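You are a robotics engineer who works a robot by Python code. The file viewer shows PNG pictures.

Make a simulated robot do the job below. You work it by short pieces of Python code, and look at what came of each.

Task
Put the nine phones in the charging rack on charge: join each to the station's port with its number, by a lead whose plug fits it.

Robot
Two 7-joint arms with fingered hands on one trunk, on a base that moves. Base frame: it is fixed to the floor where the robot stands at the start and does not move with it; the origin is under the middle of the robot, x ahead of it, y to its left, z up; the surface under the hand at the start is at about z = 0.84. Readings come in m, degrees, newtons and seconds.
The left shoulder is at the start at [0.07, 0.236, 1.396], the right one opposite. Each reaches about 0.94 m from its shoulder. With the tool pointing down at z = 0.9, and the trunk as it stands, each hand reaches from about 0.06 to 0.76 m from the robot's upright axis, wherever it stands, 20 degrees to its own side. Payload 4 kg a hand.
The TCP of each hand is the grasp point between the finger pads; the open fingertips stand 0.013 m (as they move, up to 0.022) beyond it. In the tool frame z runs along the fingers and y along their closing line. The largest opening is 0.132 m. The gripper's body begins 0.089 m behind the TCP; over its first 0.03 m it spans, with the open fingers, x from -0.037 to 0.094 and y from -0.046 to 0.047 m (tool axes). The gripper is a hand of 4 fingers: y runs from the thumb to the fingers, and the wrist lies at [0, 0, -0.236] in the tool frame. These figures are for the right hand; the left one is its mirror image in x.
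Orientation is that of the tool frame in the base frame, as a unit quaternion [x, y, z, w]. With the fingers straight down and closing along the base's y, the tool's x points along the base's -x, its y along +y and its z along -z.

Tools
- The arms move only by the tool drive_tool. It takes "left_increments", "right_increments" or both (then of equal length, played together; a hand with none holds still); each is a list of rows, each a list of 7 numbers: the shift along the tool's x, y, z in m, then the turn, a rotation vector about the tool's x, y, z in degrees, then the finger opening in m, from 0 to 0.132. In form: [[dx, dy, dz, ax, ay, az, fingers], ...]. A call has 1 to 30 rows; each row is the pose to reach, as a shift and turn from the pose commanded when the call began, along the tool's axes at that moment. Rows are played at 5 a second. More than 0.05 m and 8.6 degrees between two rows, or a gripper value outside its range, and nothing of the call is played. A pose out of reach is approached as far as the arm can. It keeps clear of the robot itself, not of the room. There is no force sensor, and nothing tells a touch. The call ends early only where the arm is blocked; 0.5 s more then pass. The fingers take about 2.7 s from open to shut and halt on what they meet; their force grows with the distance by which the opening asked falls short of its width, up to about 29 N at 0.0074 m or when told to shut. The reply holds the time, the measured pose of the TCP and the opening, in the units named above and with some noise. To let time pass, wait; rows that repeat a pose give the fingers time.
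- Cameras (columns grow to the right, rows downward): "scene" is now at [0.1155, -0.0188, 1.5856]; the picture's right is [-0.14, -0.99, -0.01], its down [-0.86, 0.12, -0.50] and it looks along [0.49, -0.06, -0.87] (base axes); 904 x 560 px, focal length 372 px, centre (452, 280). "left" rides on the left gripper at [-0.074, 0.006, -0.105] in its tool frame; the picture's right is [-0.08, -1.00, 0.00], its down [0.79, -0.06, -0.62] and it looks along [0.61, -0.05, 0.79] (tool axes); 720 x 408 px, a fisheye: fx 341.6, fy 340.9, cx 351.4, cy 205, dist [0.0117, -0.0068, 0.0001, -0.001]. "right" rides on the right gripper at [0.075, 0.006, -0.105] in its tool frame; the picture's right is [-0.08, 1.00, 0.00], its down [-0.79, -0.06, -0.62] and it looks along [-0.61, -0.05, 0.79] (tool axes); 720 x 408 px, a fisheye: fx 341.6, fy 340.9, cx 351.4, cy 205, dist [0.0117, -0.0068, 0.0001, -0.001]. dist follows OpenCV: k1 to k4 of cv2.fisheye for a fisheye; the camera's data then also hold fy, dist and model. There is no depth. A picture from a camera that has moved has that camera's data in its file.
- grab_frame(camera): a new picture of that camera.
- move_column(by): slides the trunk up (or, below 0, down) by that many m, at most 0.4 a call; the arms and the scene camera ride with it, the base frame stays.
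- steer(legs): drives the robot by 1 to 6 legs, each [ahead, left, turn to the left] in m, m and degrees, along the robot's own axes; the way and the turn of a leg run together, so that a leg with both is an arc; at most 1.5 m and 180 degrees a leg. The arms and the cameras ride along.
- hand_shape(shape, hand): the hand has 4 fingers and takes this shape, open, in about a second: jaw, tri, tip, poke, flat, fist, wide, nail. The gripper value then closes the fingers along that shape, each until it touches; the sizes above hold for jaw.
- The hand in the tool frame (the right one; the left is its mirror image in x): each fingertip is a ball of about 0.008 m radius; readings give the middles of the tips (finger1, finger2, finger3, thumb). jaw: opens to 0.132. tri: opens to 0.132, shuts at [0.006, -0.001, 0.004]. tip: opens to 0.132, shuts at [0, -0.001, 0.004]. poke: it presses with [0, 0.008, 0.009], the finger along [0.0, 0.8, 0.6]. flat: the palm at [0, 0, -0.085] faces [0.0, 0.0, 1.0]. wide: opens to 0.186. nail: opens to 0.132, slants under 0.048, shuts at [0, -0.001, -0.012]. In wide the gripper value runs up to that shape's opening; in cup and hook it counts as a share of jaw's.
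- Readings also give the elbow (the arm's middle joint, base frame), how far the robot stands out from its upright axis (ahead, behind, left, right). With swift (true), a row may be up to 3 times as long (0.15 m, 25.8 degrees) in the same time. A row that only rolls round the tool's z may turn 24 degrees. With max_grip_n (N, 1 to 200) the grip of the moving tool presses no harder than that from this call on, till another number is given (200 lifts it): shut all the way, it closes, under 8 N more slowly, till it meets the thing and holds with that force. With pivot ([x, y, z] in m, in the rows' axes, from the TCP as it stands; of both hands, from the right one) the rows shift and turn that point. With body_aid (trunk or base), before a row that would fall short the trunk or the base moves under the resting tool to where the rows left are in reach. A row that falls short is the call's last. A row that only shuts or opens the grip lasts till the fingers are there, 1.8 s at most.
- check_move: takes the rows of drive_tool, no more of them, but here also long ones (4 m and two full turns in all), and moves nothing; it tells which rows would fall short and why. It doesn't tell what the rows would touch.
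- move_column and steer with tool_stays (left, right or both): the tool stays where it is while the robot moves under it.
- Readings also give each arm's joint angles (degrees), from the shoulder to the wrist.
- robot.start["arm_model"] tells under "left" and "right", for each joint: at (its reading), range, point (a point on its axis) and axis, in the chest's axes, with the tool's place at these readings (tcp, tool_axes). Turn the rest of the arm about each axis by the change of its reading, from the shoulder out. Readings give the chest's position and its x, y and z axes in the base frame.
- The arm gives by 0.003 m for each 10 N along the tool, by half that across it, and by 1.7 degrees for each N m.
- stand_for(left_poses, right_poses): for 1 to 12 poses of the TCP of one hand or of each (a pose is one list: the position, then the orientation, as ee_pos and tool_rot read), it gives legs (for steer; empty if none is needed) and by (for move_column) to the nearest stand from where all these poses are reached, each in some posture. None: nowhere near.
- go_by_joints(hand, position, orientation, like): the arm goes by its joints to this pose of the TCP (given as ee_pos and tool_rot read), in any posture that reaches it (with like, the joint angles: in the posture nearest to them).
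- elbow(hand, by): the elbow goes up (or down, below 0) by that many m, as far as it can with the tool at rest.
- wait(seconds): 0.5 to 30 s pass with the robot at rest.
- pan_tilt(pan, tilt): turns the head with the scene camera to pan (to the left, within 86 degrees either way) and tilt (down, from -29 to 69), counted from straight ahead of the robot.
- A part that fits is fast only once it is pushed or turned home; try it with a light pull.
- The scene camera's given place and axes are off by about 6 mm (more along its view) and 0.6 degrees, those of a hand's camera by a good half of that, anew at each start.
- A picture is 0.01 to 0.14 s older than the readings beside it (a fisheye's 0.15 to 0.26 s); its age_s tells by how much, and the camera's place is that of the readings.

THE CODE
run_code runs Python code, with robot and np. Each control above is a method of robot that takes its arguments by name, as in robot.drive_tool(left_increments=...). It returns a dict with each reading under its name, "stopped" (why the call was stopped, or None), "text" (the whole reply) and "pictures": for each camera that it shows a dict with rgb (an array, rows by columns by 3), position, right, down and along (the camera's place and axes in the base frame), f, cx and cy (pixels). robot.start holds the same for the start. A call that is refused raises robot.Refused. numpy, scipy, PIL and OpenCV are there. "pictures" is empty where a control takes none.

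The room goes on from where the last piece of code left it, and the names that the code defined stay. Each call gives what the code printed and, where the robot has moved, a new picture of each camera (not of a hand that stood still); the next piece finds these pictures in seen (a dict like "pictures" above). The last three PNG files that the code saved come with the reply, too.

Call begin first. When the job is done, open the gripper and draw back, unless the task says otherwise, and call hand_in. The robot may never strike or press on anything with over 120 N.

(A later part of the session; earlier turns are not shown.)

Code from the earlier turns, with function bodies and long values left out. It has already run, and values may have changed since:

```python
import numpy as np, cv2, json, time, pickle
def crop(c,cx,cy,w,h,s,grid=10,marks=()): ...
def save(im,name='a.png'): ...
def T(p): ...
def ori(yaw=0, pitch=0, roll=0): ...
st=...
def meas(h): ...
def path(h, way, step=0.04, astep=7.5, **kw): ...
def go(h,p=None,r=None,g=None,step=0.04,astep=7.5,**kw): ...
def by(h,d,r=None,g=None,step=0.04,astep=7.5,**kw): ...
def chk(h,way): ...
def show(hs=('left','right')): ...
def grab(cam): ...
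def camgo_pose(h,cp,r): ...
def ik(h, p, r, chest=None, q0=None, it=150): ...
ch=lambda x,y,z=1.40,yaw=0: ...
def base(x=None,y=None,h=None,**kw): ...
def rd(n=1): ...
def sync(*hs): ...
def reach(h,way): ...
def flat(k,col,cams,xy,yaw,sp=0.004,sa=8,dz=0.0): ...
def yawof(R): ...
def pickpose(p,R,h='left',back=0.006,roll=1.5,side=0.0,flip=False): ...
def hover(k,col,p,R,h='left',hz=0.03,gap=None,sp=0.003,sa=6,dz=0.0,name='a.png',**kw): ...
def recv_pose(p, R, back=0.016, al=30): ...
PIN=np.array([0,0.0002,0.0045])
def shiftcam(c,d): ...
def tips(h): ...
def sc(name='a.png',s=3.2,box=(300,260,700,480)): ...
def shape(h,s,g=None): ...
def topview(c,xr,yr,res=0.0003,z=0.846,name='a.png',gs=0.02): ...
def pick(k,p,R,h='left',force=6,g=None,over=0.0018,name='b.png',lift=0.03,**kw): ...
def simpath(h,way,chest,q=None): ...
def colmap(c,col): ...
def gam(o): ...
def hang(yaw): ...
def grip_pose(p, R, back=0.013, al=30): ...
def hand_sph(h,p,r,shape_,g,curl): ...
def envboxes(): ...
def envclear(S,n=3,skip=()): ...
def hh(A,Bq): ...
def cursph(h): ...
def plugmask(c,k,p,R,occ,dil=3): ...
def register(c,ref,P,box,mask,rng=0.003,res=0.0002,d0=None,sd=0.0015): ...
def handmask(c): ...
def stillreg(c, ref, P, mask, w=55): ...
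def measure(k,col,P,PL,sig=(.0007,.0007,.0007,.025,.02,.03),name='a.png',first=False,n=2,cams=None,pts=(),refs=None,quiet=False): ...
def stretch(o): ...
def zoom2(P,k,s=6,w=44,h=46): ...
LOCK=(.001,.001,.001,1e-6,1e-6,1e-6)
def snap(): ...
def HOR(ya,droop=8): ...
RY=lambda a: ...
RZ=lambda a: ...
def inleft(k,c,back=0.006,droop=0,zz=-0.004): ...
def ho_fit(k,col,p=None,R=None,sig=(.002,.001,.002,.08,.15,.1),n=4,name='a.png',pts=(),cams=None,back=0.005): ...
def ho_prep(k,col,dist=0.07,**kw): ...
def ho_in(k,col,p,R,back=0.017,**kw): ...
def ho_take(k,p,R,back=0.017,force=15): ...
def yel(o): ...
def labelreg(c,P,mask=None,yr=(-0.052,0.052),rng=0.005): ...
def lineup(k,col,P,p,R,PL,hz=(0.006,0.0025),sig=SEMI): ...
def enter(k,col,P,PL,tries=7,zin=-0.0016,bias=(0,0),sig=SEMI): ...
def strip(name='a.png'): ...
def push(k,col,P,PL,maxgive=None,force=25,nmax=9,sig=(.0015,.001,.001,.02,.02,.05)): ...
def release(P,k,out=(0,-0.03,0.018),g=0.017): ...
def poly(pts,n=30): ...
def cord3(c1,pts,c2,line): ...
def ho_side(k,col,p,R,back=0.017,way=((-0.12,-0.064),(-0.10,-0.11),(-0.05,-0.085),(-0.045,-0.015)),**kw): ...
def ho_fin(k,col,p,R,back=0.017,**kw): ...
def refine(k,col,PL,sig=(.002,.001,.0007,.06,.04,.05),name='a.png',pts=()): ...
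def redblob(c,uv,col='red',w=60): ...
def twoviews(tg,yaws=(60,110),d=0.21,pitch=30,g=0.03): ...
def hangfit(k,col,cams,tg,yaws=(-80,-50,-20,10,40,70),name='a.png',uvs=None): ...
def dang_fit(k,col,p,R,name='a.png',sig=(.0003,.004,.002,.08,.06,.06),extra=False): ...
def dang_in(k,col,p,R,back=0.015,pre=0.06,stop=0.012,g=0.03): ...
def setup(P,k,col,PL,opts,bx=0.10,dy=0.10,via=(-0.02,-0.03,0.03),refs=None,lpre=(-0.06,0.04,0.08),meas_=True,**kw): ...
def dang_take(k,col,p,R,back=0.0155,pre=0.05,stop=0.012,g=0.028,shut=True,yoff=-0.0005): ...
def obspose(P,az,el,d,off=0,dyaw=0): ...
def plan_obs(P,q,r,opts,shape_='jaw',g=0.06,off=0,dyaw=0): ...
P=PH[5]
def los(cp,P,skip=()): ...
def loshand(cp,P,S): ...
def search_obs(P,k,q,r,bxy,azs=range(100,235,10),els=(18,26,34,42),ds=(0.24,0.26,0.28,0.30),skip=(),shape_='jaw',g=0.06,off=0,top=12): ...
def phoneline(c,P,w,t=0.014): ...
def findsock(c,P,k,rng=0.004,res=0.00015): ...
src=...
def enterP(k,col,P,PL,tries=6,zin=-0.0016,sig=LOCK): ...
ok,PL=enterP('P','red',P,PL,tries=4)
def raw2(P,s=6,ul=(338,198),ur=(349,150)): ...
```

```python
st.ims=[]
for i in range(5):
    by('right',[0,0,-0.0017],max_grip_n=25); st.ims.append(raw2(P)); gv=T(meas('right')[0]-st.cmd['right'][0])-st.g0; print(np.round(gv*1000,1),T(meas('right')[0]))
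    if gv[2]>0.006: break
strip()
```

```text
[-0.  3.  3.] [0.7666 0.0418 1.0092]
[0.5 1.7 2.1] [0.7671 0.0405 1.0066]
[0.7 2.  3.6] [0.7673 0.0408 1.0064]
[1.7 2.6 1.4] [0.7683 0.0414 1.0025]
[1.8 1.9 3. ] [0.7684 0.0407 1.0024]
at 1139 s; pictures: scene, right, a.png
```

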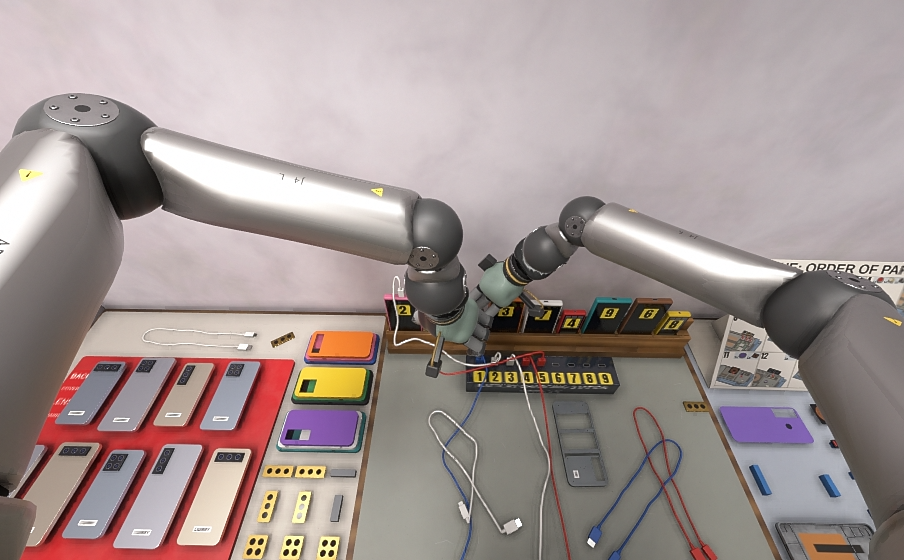

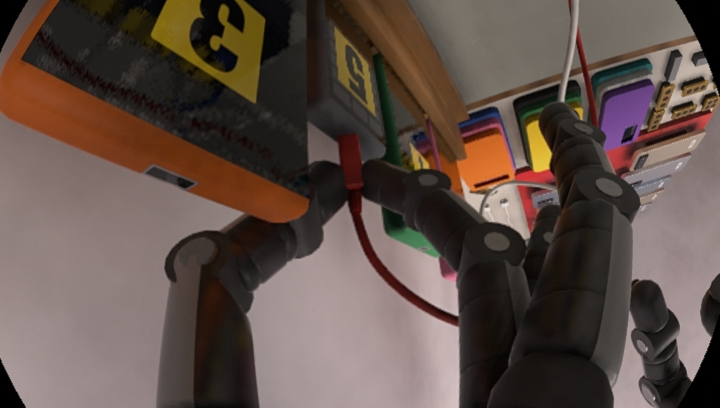

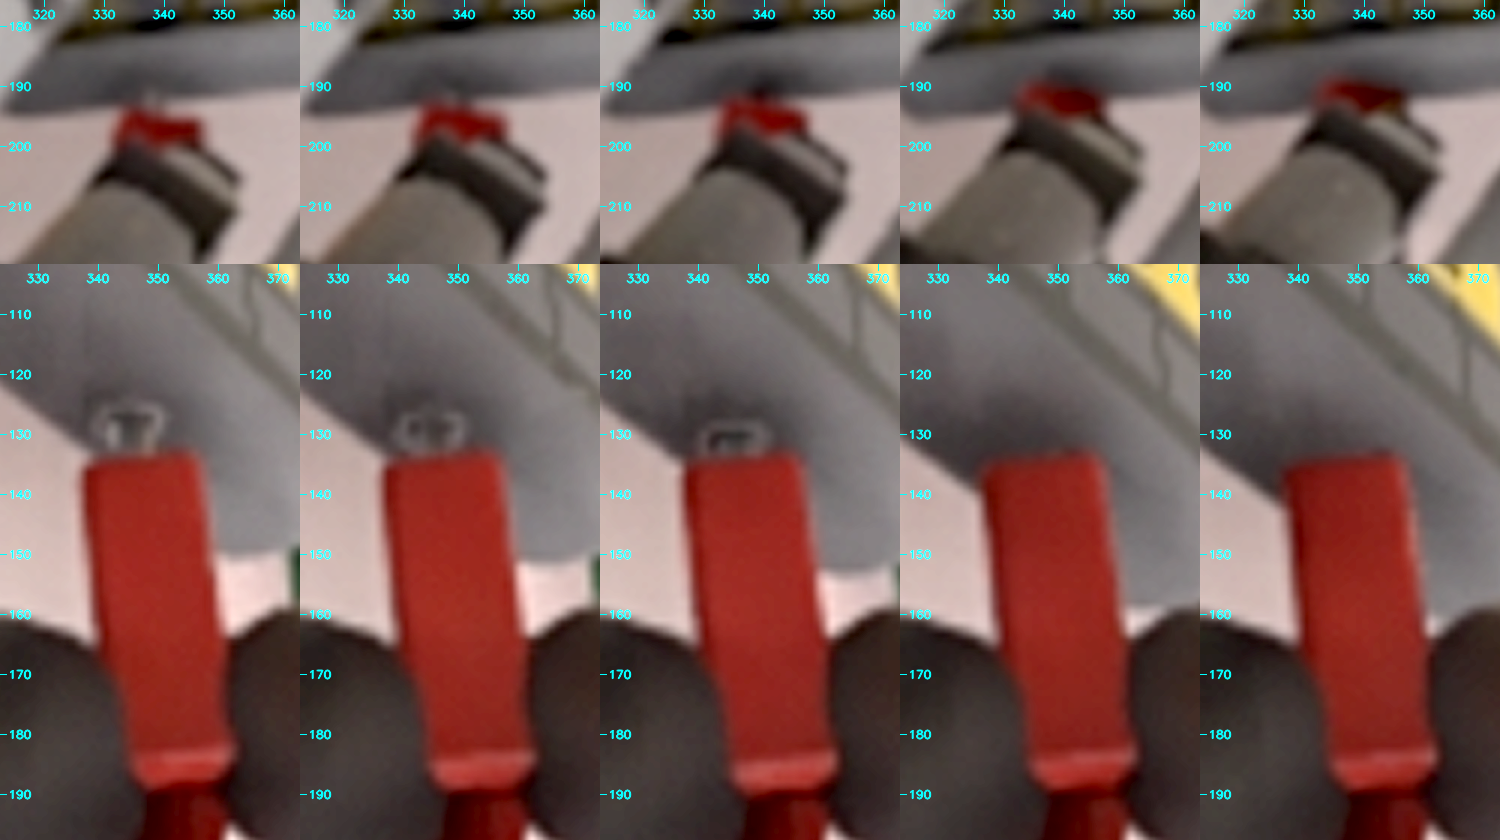

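```python
st.ims=[]
for i in range(2):
    by('right',[0,0,-0.0017],max_grip_n=25); st.ims.append(raw2(P)); gv=T(meas('right')[0]-st.cmd['right'][0])-st.g0; print(np.round(gv*1000,1),T(meas('right')[0]))
strip()
q0,r0=T(meas('right')[0]),meas('right')[1]
for d in ([0,0,0],[0,-0.008,0.015],[-0.002,-0.016,0.03],[-0.006,-0.024,0.045],[-0.012,-0.035,0.07]):
    print(d,envclear(hand_sph('right',q0+d,r0,'tip',0.016,None),2))
```

```text
[1.7 1.5 3.5] [0.7683 0.0404 1.0012]
[1.5 1.8 5. ] [0.7681 0.0406 1.001 ]
[0, 0, 0] [(8, 'ph5'), (13, 'ph3')]
[0, -0.008, 0.015] [(9, 'ph3'), (22, 'ph5')]
[-0.002, -0.016, 0.03] [(4, 'ph3'), (35, 'ph1')]
[-0.006, -0.024, 0.045] [(5, 'ph3'), (49, 'ph1')]
[-0.012, -0.035, 0.07] [(28, 'ph3'), (74, 'ph1')]
at 1141 s; pictures: scene, a.png
```

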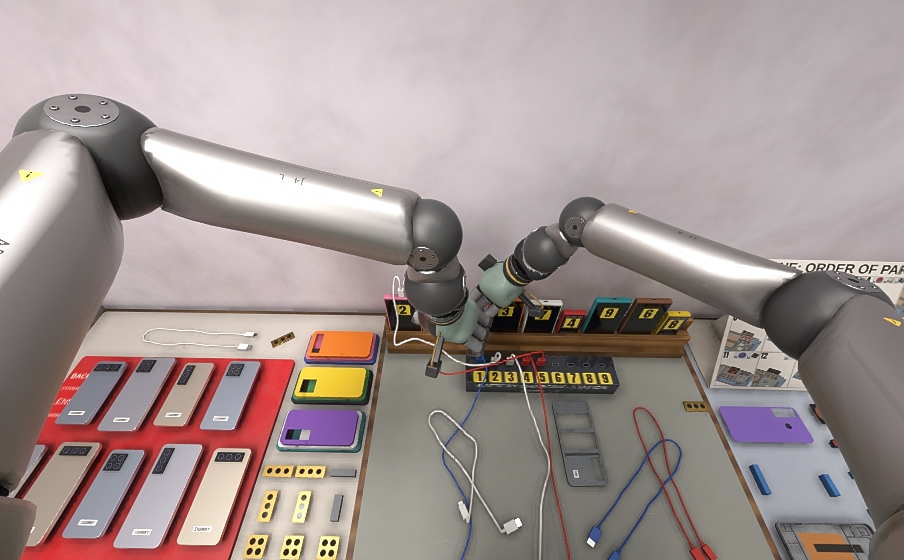

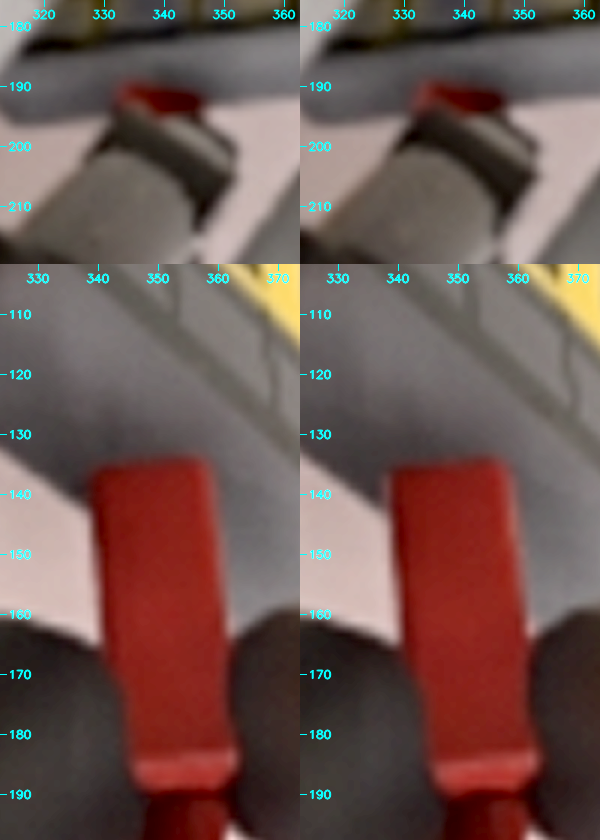

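```python
gv=T(meas('right')[0]-st.cmd['right'][0])[2]-st.g0[2]
by('right',[0,0,gv-0.0005],step=0.003); go('right',g=0.017); q0=T(st.cmd['right'][0])
path('right',[(q0+np.array(d),None,None) for d in ([-0.001,-0.008,0.015],[-0.002,-0.012,0.03],[-0.004,-0.018,0.048],[-0.012,-0.035,0.07],[-0.04,-0.08,0.10])],step=0.008)
st.ph.add(5); rd(); cl=grab('left',3); save(stretch(crop(cl,338,205,120,100,6,0)),'a.png')
```

```text
at 1148 s; pictures: scene, right, a.png
```

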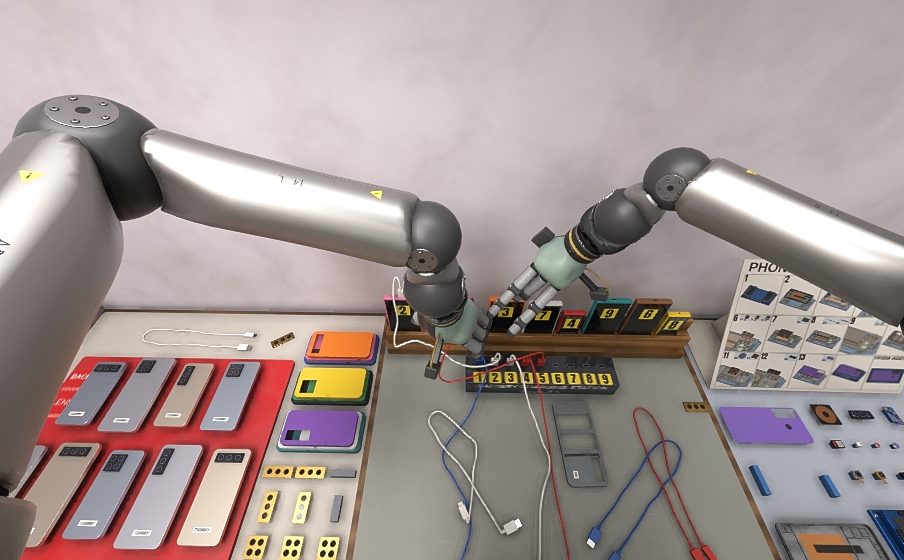

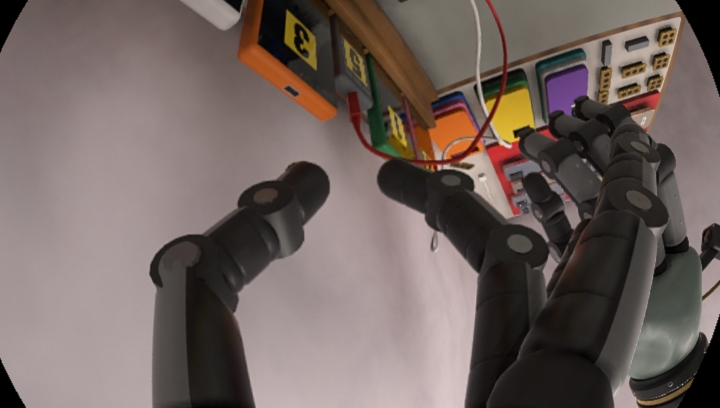

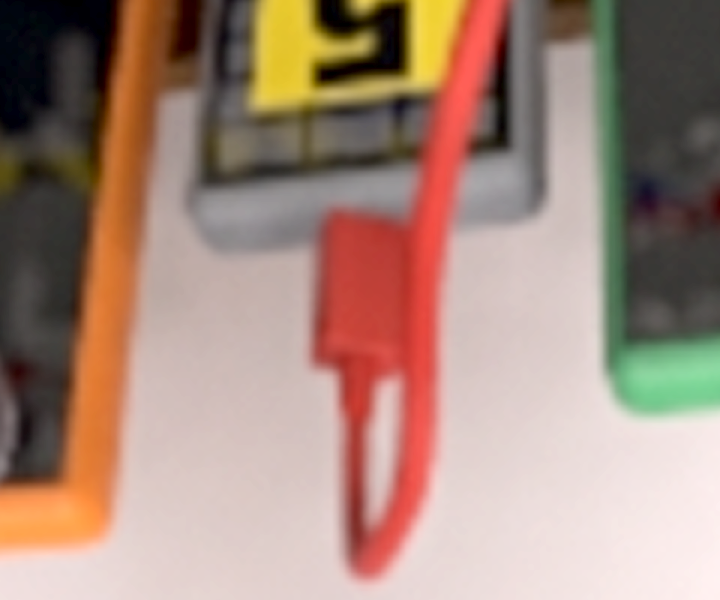

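```python
sync(); by('left',[-0.06,0.03,0.05],step=0.02); by('right',[-0.08,-0.10,0.03],step=0.03)
go('right',[0.50,-0.28,1.14],ori(70,30),step=0.03)
print(base(-0.06,0.04,0,tool_stays='both')); sync()
r=ori(60,25); p=camgo_pose('left',[0.46,0.04,1.10],r); print(reach('left',[(p,r)]))
go('left',p+[0,0,0.05],r,0.11); shape('left','nail',0.10); go('left',p,r)
c=look('left',2); topview(c,(0.24,0.64),(-0.16,0.20),res=0.0004)
```

```text
[-0.0569  0.0423 -0.3   ]
True
at 1167 s; pictures: scene, right, left, a.png
```

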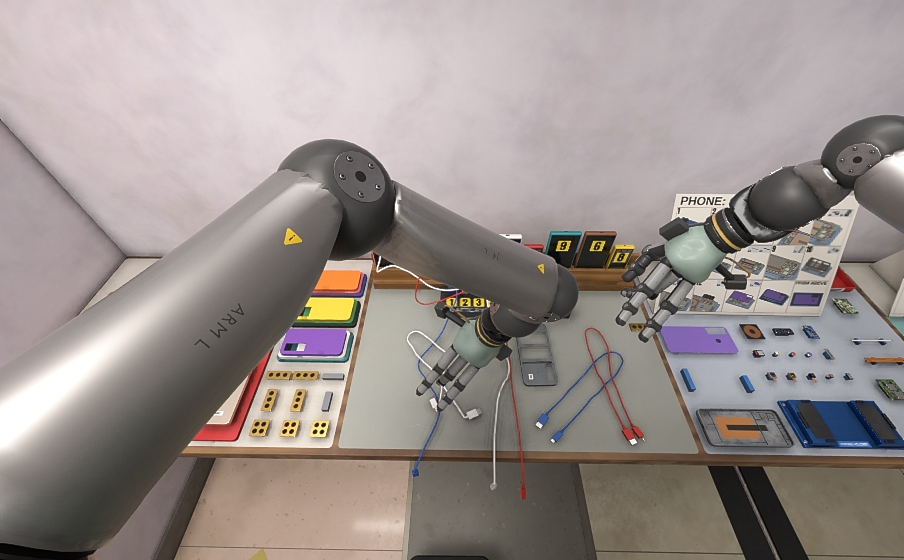

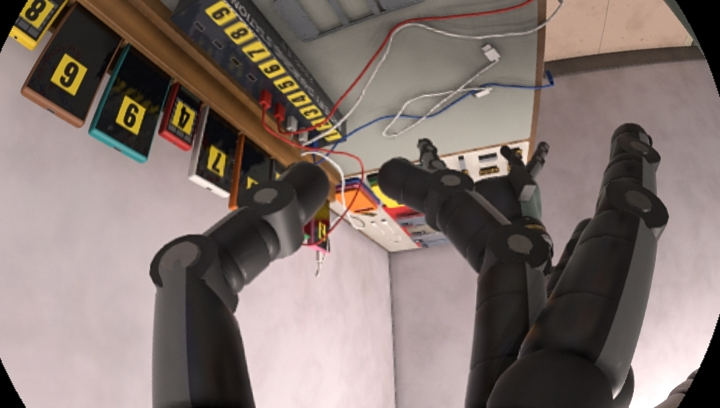

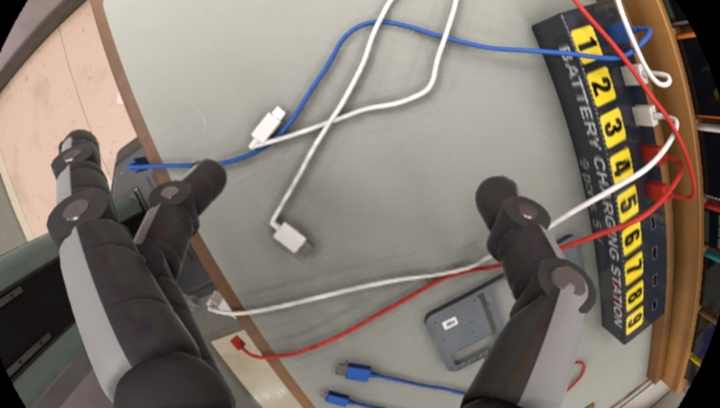

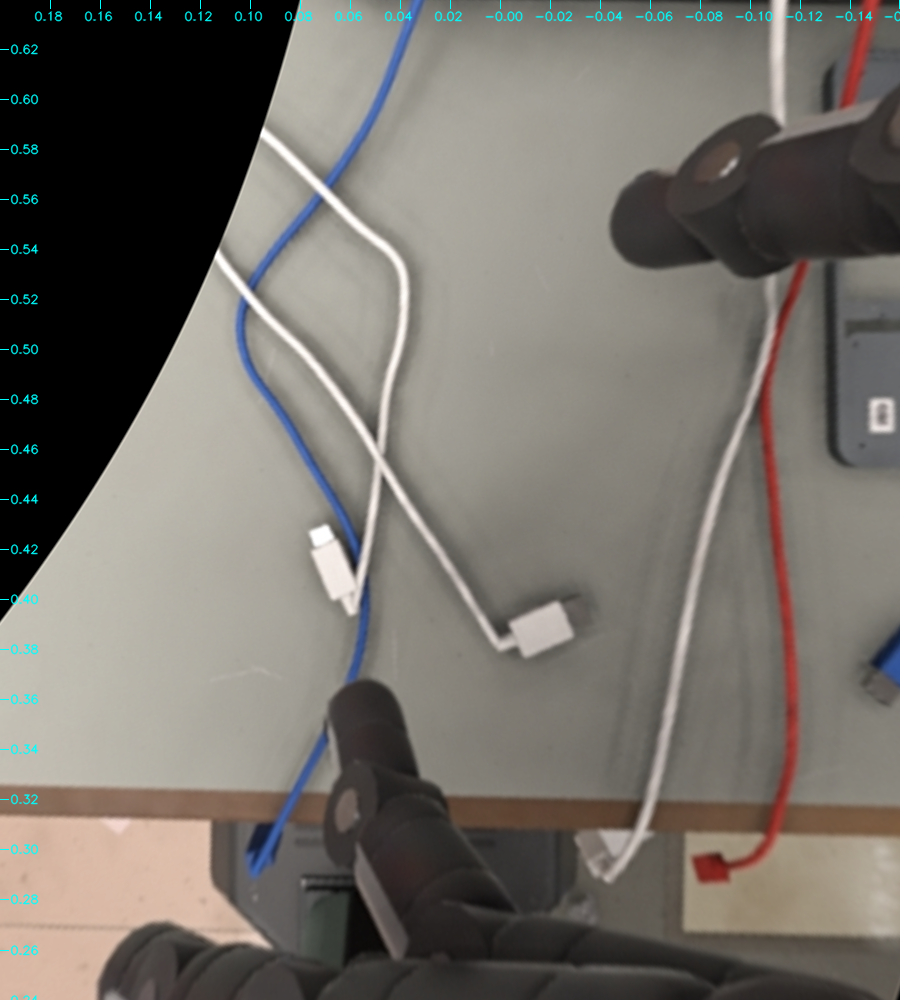

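```python
p,R,s=flat('A','white',[c],(0.388,-0.017),-68); print(p,yawof(R),s)
q,r=pickpose(p,R,roll=3)
print('pick',[ik('left',q+[0,0,0.84],r,ch(bx,by_,1.4),q0=[75,20,-115,95,-59,-15,-140]) for bx,by_ in ((-0.06,0.04),(-0.1,0.1))])
for tp,o in (([0.42,-0.05,1.40],ori(-45,50)),([0.24,-0.15,1.42],ori(-45,50)),([0.24,-0.15,1.27],ori(-45,40)),([0.45,-0.14,1.2],ori(0,20))):
    print(tp,[ik('left',tp,o,ch(bx,by_,1.4),q0=[120,10,-115,105,-60,0,-110]) for bx,by_ in ((-0.2,-0.1),(-0.2,-0.2))])
print(chk('left',[([0.42,-0.02,1.0],ori(0,10)),(q+[0,0,0.94],r),(q+[0,0,0.84],r)])[:200])
```

```text
[ 0.3942 -0.0255  0.8458] -65.3738356654626 1.3213197758803903
pick [(array([  79.,  -10., -126.,   74.,  -56.,   -4., -159.]), 0.0, 13), (array([  77.,  -23., -131.,   51.,  -55.,    8., -164.]), 0.0, 0)]
[0.42, -0.05, 1.4] [(array([ 130.,   42., -106.,  109.,  -45.,    8., -146.]), 0.0, 26), (array([ 134.,   55., -111.,  110.,  -46.,   15., -156.]), 0.0, 16)]
[0.24, -0.15, 1.42] [(array([ 139.,   32.,  -90.,  132.,  -56.,    2., -110.]), 0.0, 12), (array([ 138.,   52.,  -88.,  139.,  -59.,    9., -121.]), 0.0, 5)]
[0.24, -0.15, 1.27] [(array([ 129.,   24., -102.,  135.,  -53.,  -10., -110.]), 0.0, 9), (array([ 128.,   45., -103.,  143.,  -54.,   -6., -123.]), 0.0, 1)]
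[0.45, -0.14, 1.2] [(array([ 120.,   -5., -120.,   74.,  -63.,   17., -100.]), 0.0, 18), (array([ 122.,   11., -121.,   87.,  -62.,   13., -104.]), 0.0, 22)]
every row is in reach
left fingertips at the last pose, as now bent (base frame): [[0.474, -0.143, 0.857], [0.428, -0.126, 0.836], [0.468, -0.097, 0.857], [0.311, -0.141, 0.831]]
at 1167 s; pictures: scene
```

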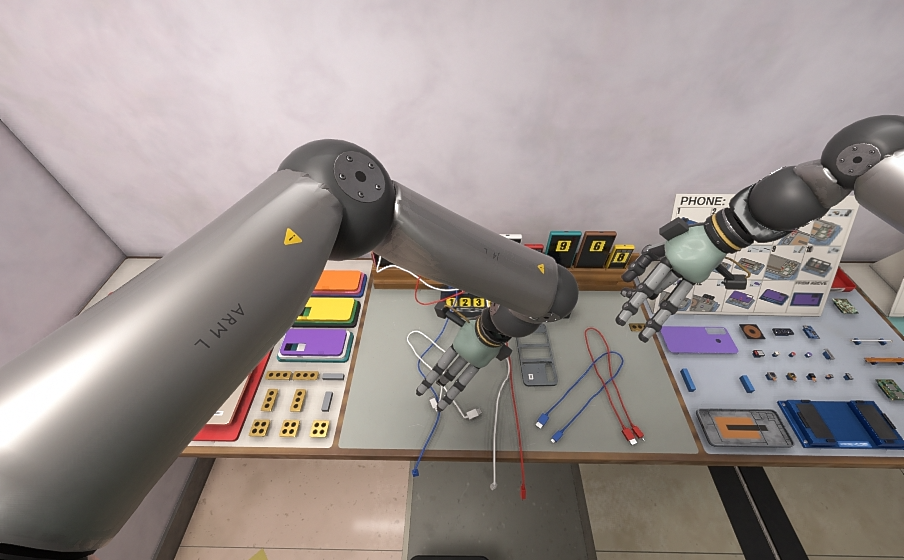

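```python
sync('left'); path('left',[([0.42,-0.02,1.0],ori(0,10),0.03),(q+[0,0,0.94],r,0.024)])
p,R=hover('A','white',p,R,roll=3,back=0.005)
g=pick('A',p,R,roll=3,back=0.005); print(g); show('left')
```

```text
plug [ 0.3955 -0.0291  0.8458] -66.7 score 1.2 moved [ 1.3 -3.6 -0. ]
down [ 0.3 -1.6 -1. ] [ 0.3948 -0.0257  0.8372] (0.0253, [[-23, 103, -13], [0, 21, -11], [24, 103, -12], [0, -22, -13]])
shut (0.0111, [[-23, 89, -2], [0, 13, -12], [23, 89, -2], [0, -17, -13]])
lifted (0.0111, [[-22, 79, 4], [0, 13, -12], [22, 79, 4], [0, -17, -13]])
0.0111
left T [ 0.394  -0.0257  0.8657] err mm [-0.4 -1.6 -2.5] deg [ 0.2 -0.2 -0.4] gap 0.0111 J [83.0, -8.1, -128.6, 79.1, -52.5, -3.3, -157.2] elb [0.35 0.2  1.36]
at 1179 s; pictures: scene, left, a.png, b.png
```

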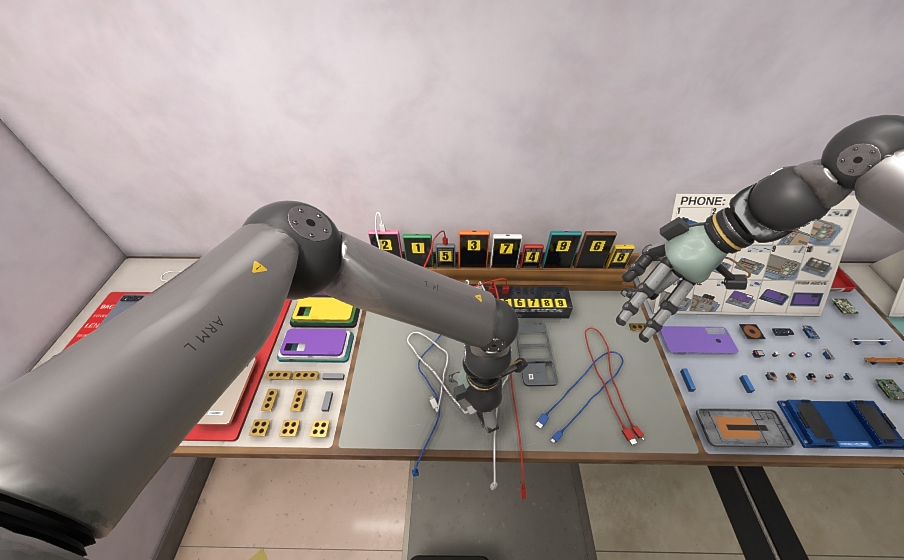

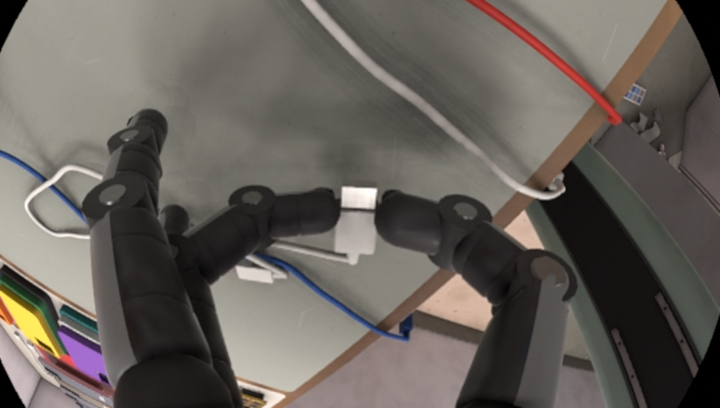

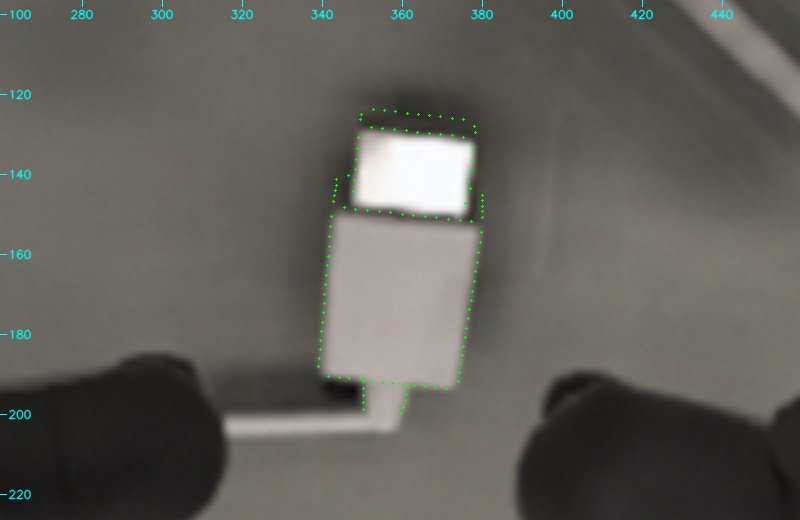

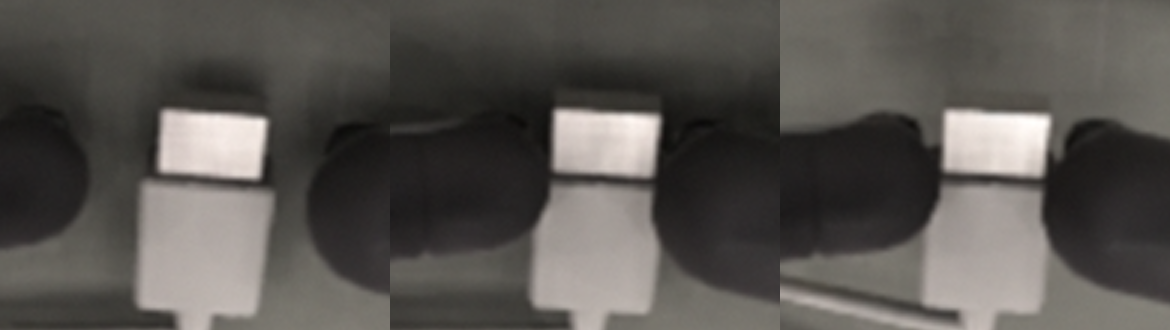

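```python
sync('left')
way=[([0.42,0.0,0.98],ori(-55,5),None),([0.44,0.02,1.15],ori(-45,25),None)]
print(chk('left',way)[:40]); path('left',way,step=0.010,astep=5)
print(base(-0.17,-0.06,0,tool_stays='left')); sync()
way=[([0.44,0.0,1.30],ori(-40,45),None),([0.42,-0.02,1.42],ori(-35,52),None)]
print(chk('left',way)[:40]); path('left',way,step=0.008,astep=5); robot.wait(seconds=2); rd()
print(tips('left')); c=sc('a.png',s=4,box=(300,160,580,460)); show()
```

```text
every row is in reach
left fingertips at
[-0.1765 -0.06   -0.5   ]
every row is in reach
left fingertips at
(0.01, [[-23, 76, 4], [0, 13, -11], [22, 79, 4], [0, -17, -13]])
left T [ 0.4178 -0.0198  1.4229] err mm [-2.2  0.2  2.9] deg [ 0.2  0.  -0.3] gap 0.01 J [128.0, 43.4, -95.8, 118.2, -57.1, -3.1, -132.0] elb [0.12 0.39 1.58]
right T [ 0.3803 -0.3837  1.1378] err mm [0.5 0.9 0. ] deg [-0.2 -0.   0.1] gap 0.017 J [72.5, 67.3, -65.8, 96.2, -75.9, 14.2, -41.0] elb [ 0.05 -0.61  1.38]
at 1201 s; pictures: scene, right, left, a.png
```

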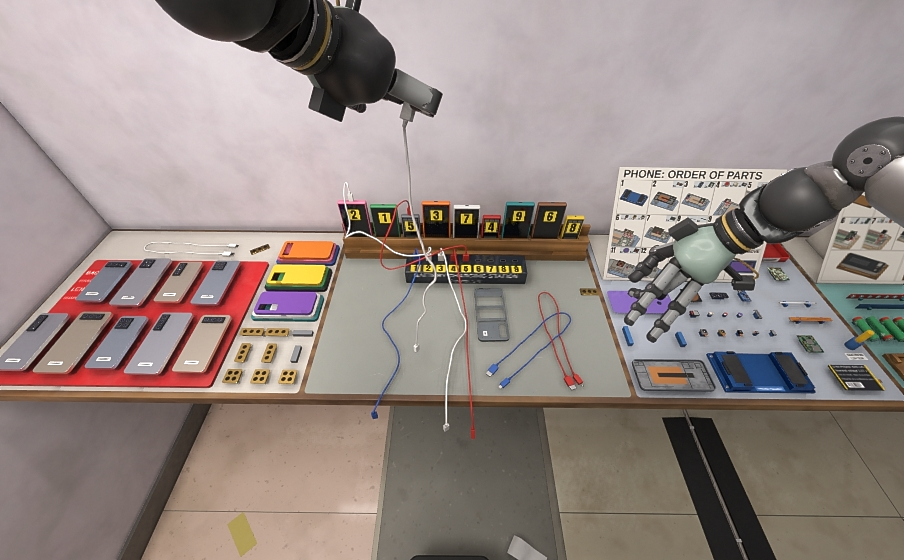

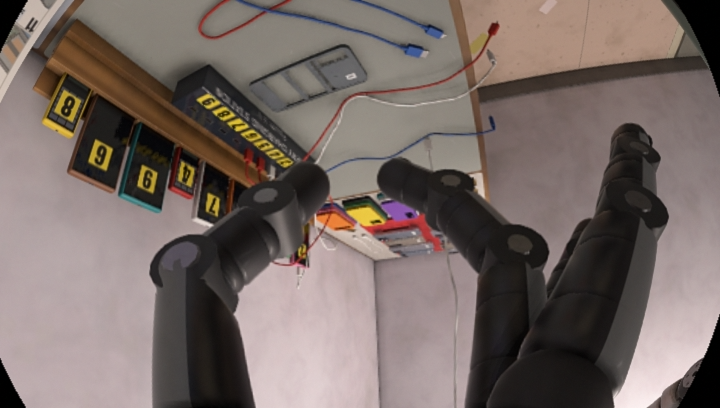

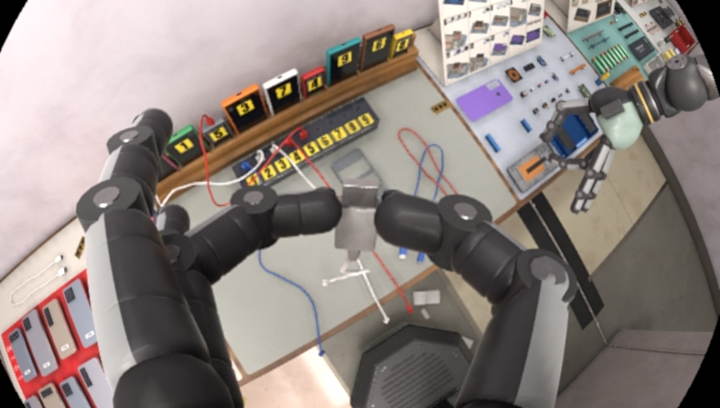

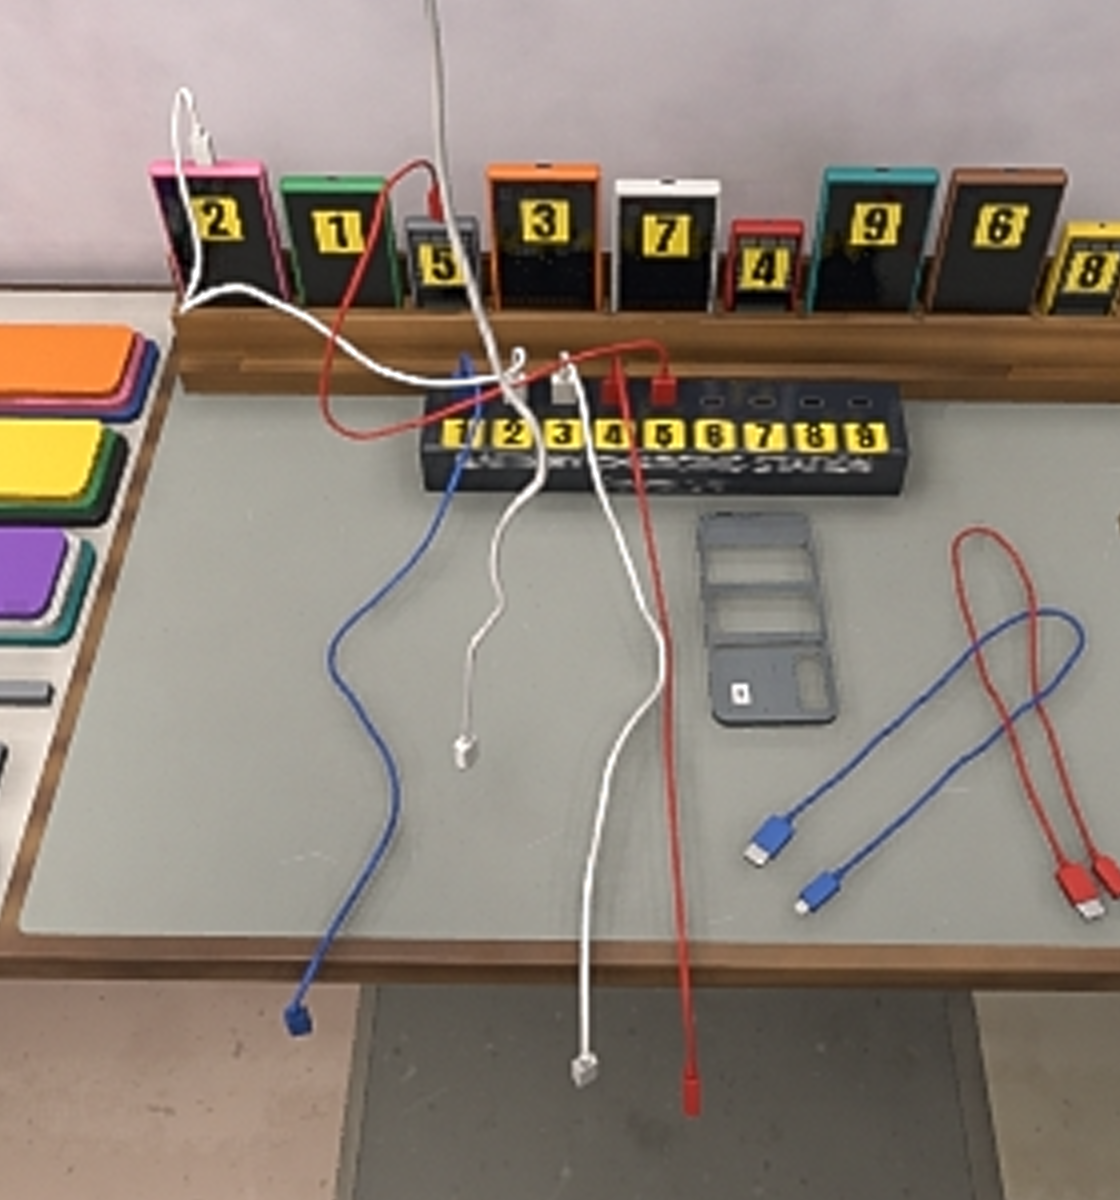

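```python
sync(); go('right',[0.40,-0.52,1.15],step=0.03)
way=[([0.26,-0.175,1.42],ori(-35,52),None)]
print(chk('left',way)[:40]); path('left',way,step=0.008,astep=5); robot.wait(seconds=3); rd()
way=[([0.26,-0.175,1.30],ori(-35,45),None)]
print(chk('left',way)[:40]); path('left',way,step=0.008,astep=5); robot.wait(seconds=1); rd()
print(tips('left')); c=sc('a.png',s=4,box=(340,200,620,500)); show()
```

```text
every row is in reach
left fingertips at
every row is in reach
left fingertips at
(0.0097, [[-23, 76, 4], [1, 11, -11], [22, 79, 4], [0, -17, -12]])
left T [ 0.2639 -0.176   1.2982] err mm [ 3.9 -1.  -1.8] deg [-0.4 -0.4  0.3] gap 0.0097 J [129.3, 8.9, -96.3, 131.3, -65.1, -17.1, -86.9] elb [0.17 0.19 1.63]
right T [ 0.3986 -0.5215  1.1474] err mm [-1.4 -1.5 -2.6] deg [0. 0. 0.] gap 0.017 J [97.6, 67.4, -98.4, 70.9, -76.1, 30.4, -63.3] elb [ 0.05 -0.61  1.43]
at 1218 s; pictures: scene, right, left, a.png
```

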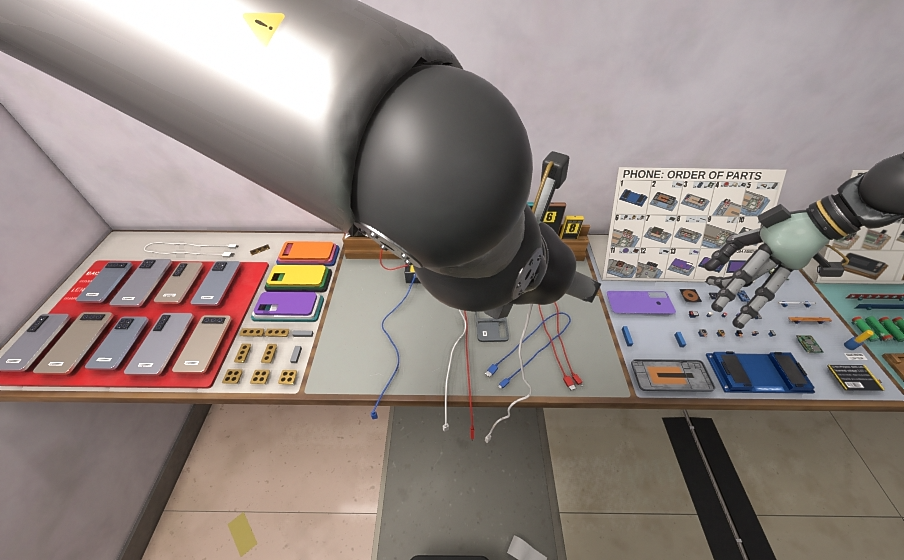

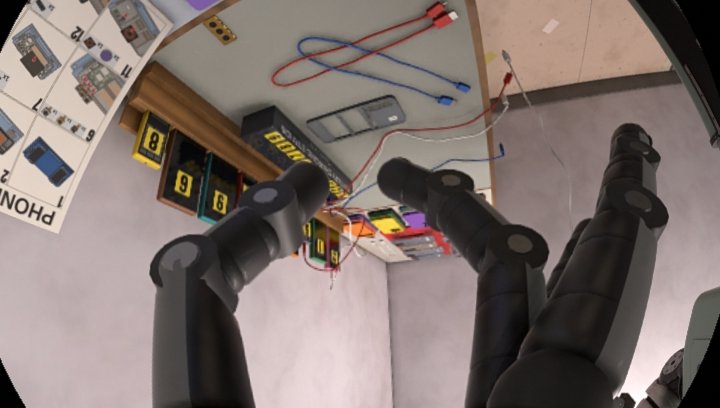

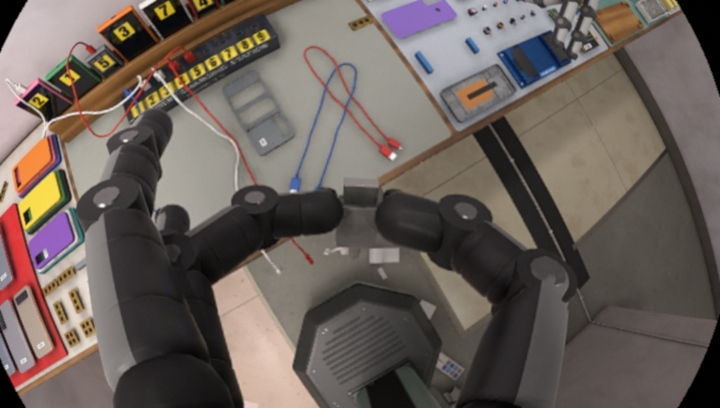

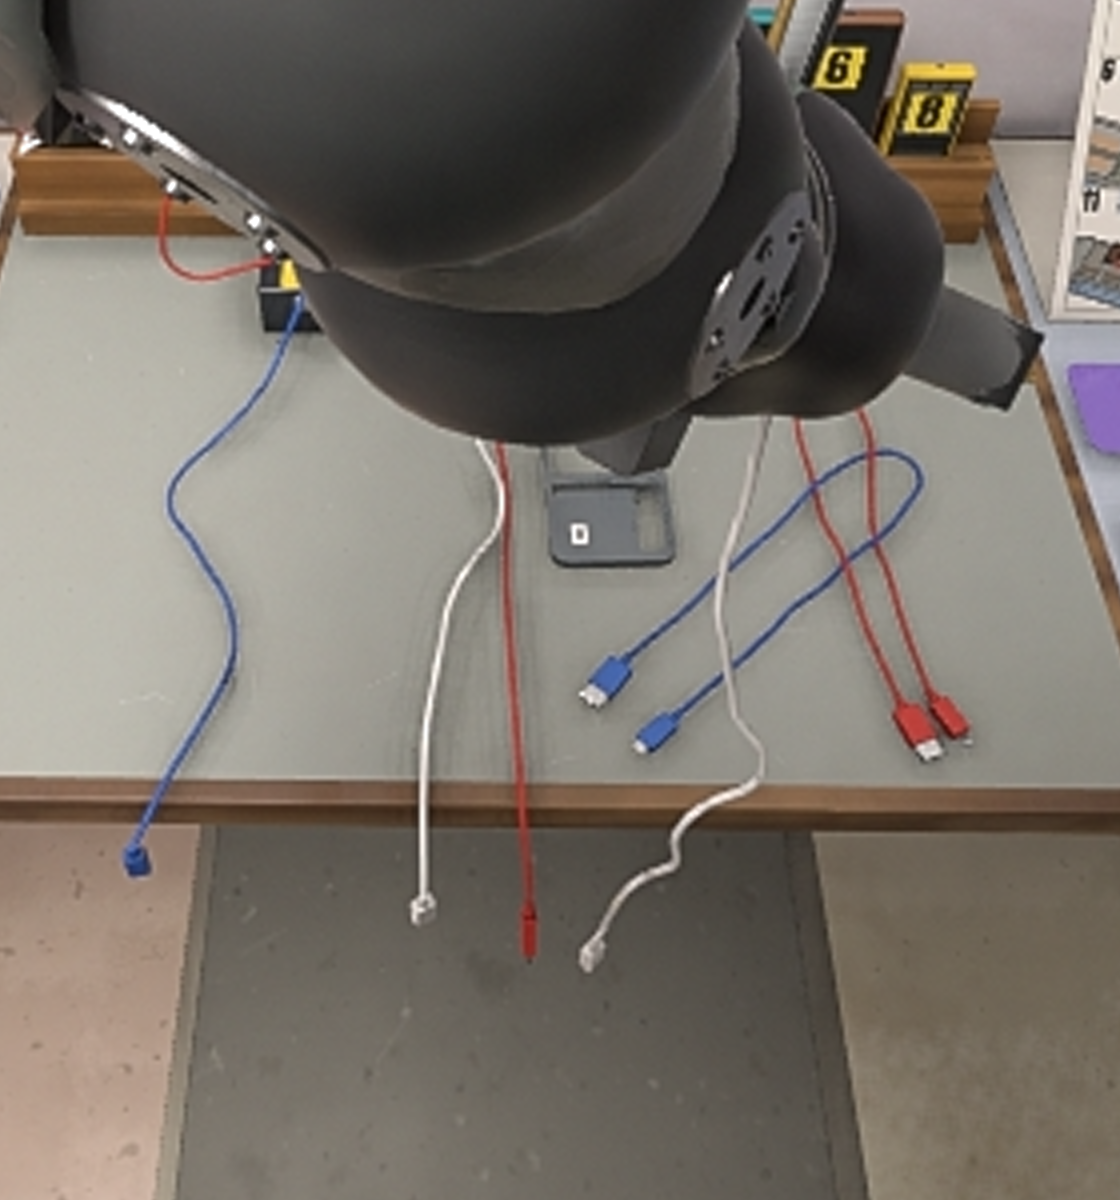

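```python
sync()
way=[([0.32,-0.15,1.21],ori(-10,25),None),([0.42,-0.135,1.14],ori(15,10),None)]
print(chk('left',way)[:40]); path('left',way,step=0.010,astep=5)
print(base(-0.02,-0.16,0,tool_stays='both')); sync()
way=[([0.53,-0.115,1.08],ori(38,0),None)]; print(chk('left',way)[:40]); path('left',way,step=0.010,astep=5)
src='''
def ho_view(k,col,back=0.005,droop=12):
    cl=look('left'); p,R=inleft(k,cl,back,8); pR,rR=recv_pose(p,R); zR=T(rR.apply([0,0,1])); sync('right')
    way=[(pR-0.17*zR+R.apply([0,-0.03,0.01]),rR)]
    if not reach('right',way): print(chk('right',way)); return
    go('right',*way[0],0.036,step=0.03); sync('right'); go('right',pR+R.apply([-0.06,-0.08,0]),rR,step=0.02)
    rd(); cams=[grab('left',2),grab('right',2)]
    p,R=inleft(k,cams[0],back,droop,-0.002)
    return ho_fit(k,col,p,R,cams=cams,sig=(.002,.001,.002,.15,.2,.1),n=5)
'''
exec(src); open('lib22.py','a').write(src)
p,R=ho_view('A','none',back=0.003); print(tips('left'))
```

```text
every row is in reach
left fingertips at
[-0.0182 -0.1602 -0.4   ]
every row is in reach
left fingertips at
plug [ 0.5311 -0.1142  1.0817] [35.8 -4.9  6.6] sc 1.55 in left [-1.4 -1.7 -2.9] right pinch in plug [-67.7 -82.4   6.2]
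(0.0087, [[-23, 76, 4], [0, 12, -9], [22, 79, 4], [0, -16, -12]])
at 1239 s; pictures: scene, right, left, a.png
```

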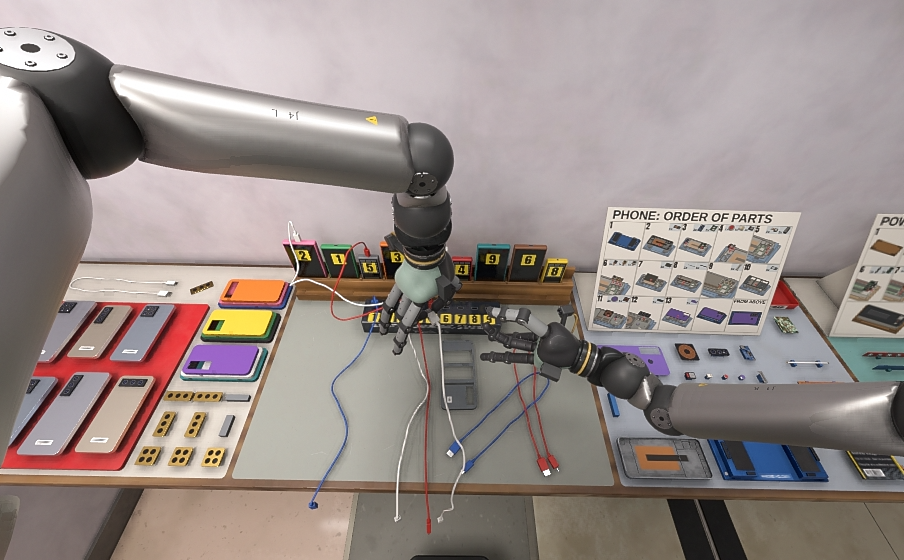

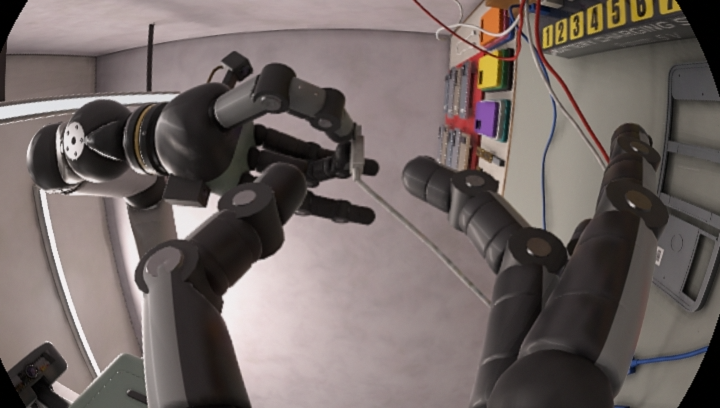

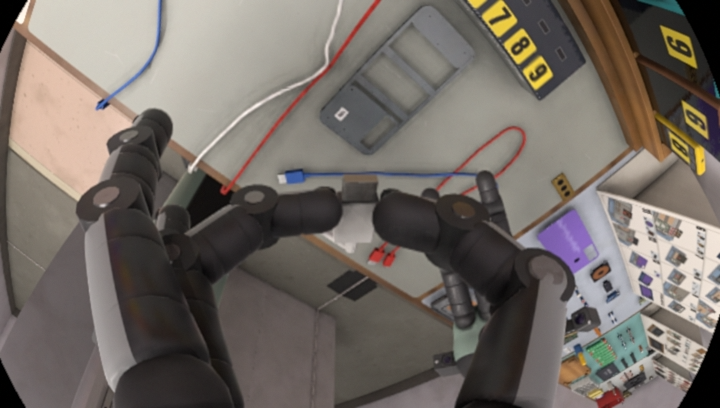

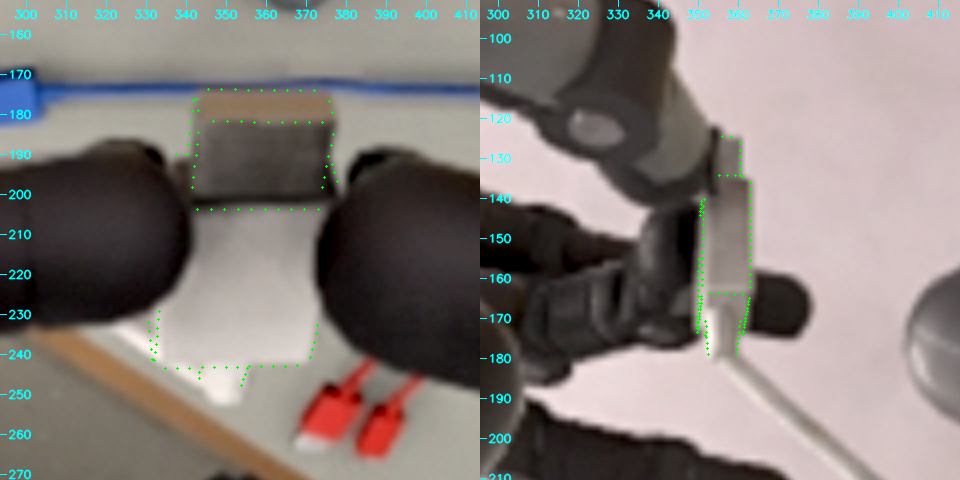

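```python
p,R=ho_side('A','none',p,R,back=0.016,way=((-0.05,-0.045),(-0.036,-0.018)),name=None)
p,R=ho_fin('A','none',p,R,back=0.016,name='b.png')
e=R.inv().apply(st.cr['tp']+st.cr['tr'].apply(PIN)-p)
if np.abs(e-[-0.016,0,0]).max()<0.005:
    PL=ho_take('A',p,R,back=0.016); PL=refine('A','none',PL,sig=(.002,.001,.0007,.06,.04,.01))
```

```text
plug [ 0.5311 -0.1146  1.0813] [37.2 -5.1  5.4] sc 1.85 in left [-1.3 -1.8 -2.5] right pinch in plug [-36.9 -17.1   0.5]
plug [ 0.5307 -0.1146  1.0811] [37.1 -4.8  4.8] sc 1.92 in left [-0.9 -1.7 -2.1] right pinch in plug [-16.6   0.2  -0.2]
(0.0046, [[23, 76, 4], [0, 10, 6], [-23, 78, 3], [0, -10, 2]])
sc 0.96 pinch/plug [-14.7  -0.2   0.9] turn [ 1.5  0.6 -0.2] axis in tool [ 0.5  -0.03  0.86]
at 1252 s; pictures: scene, right, left, b.png, a.png
```

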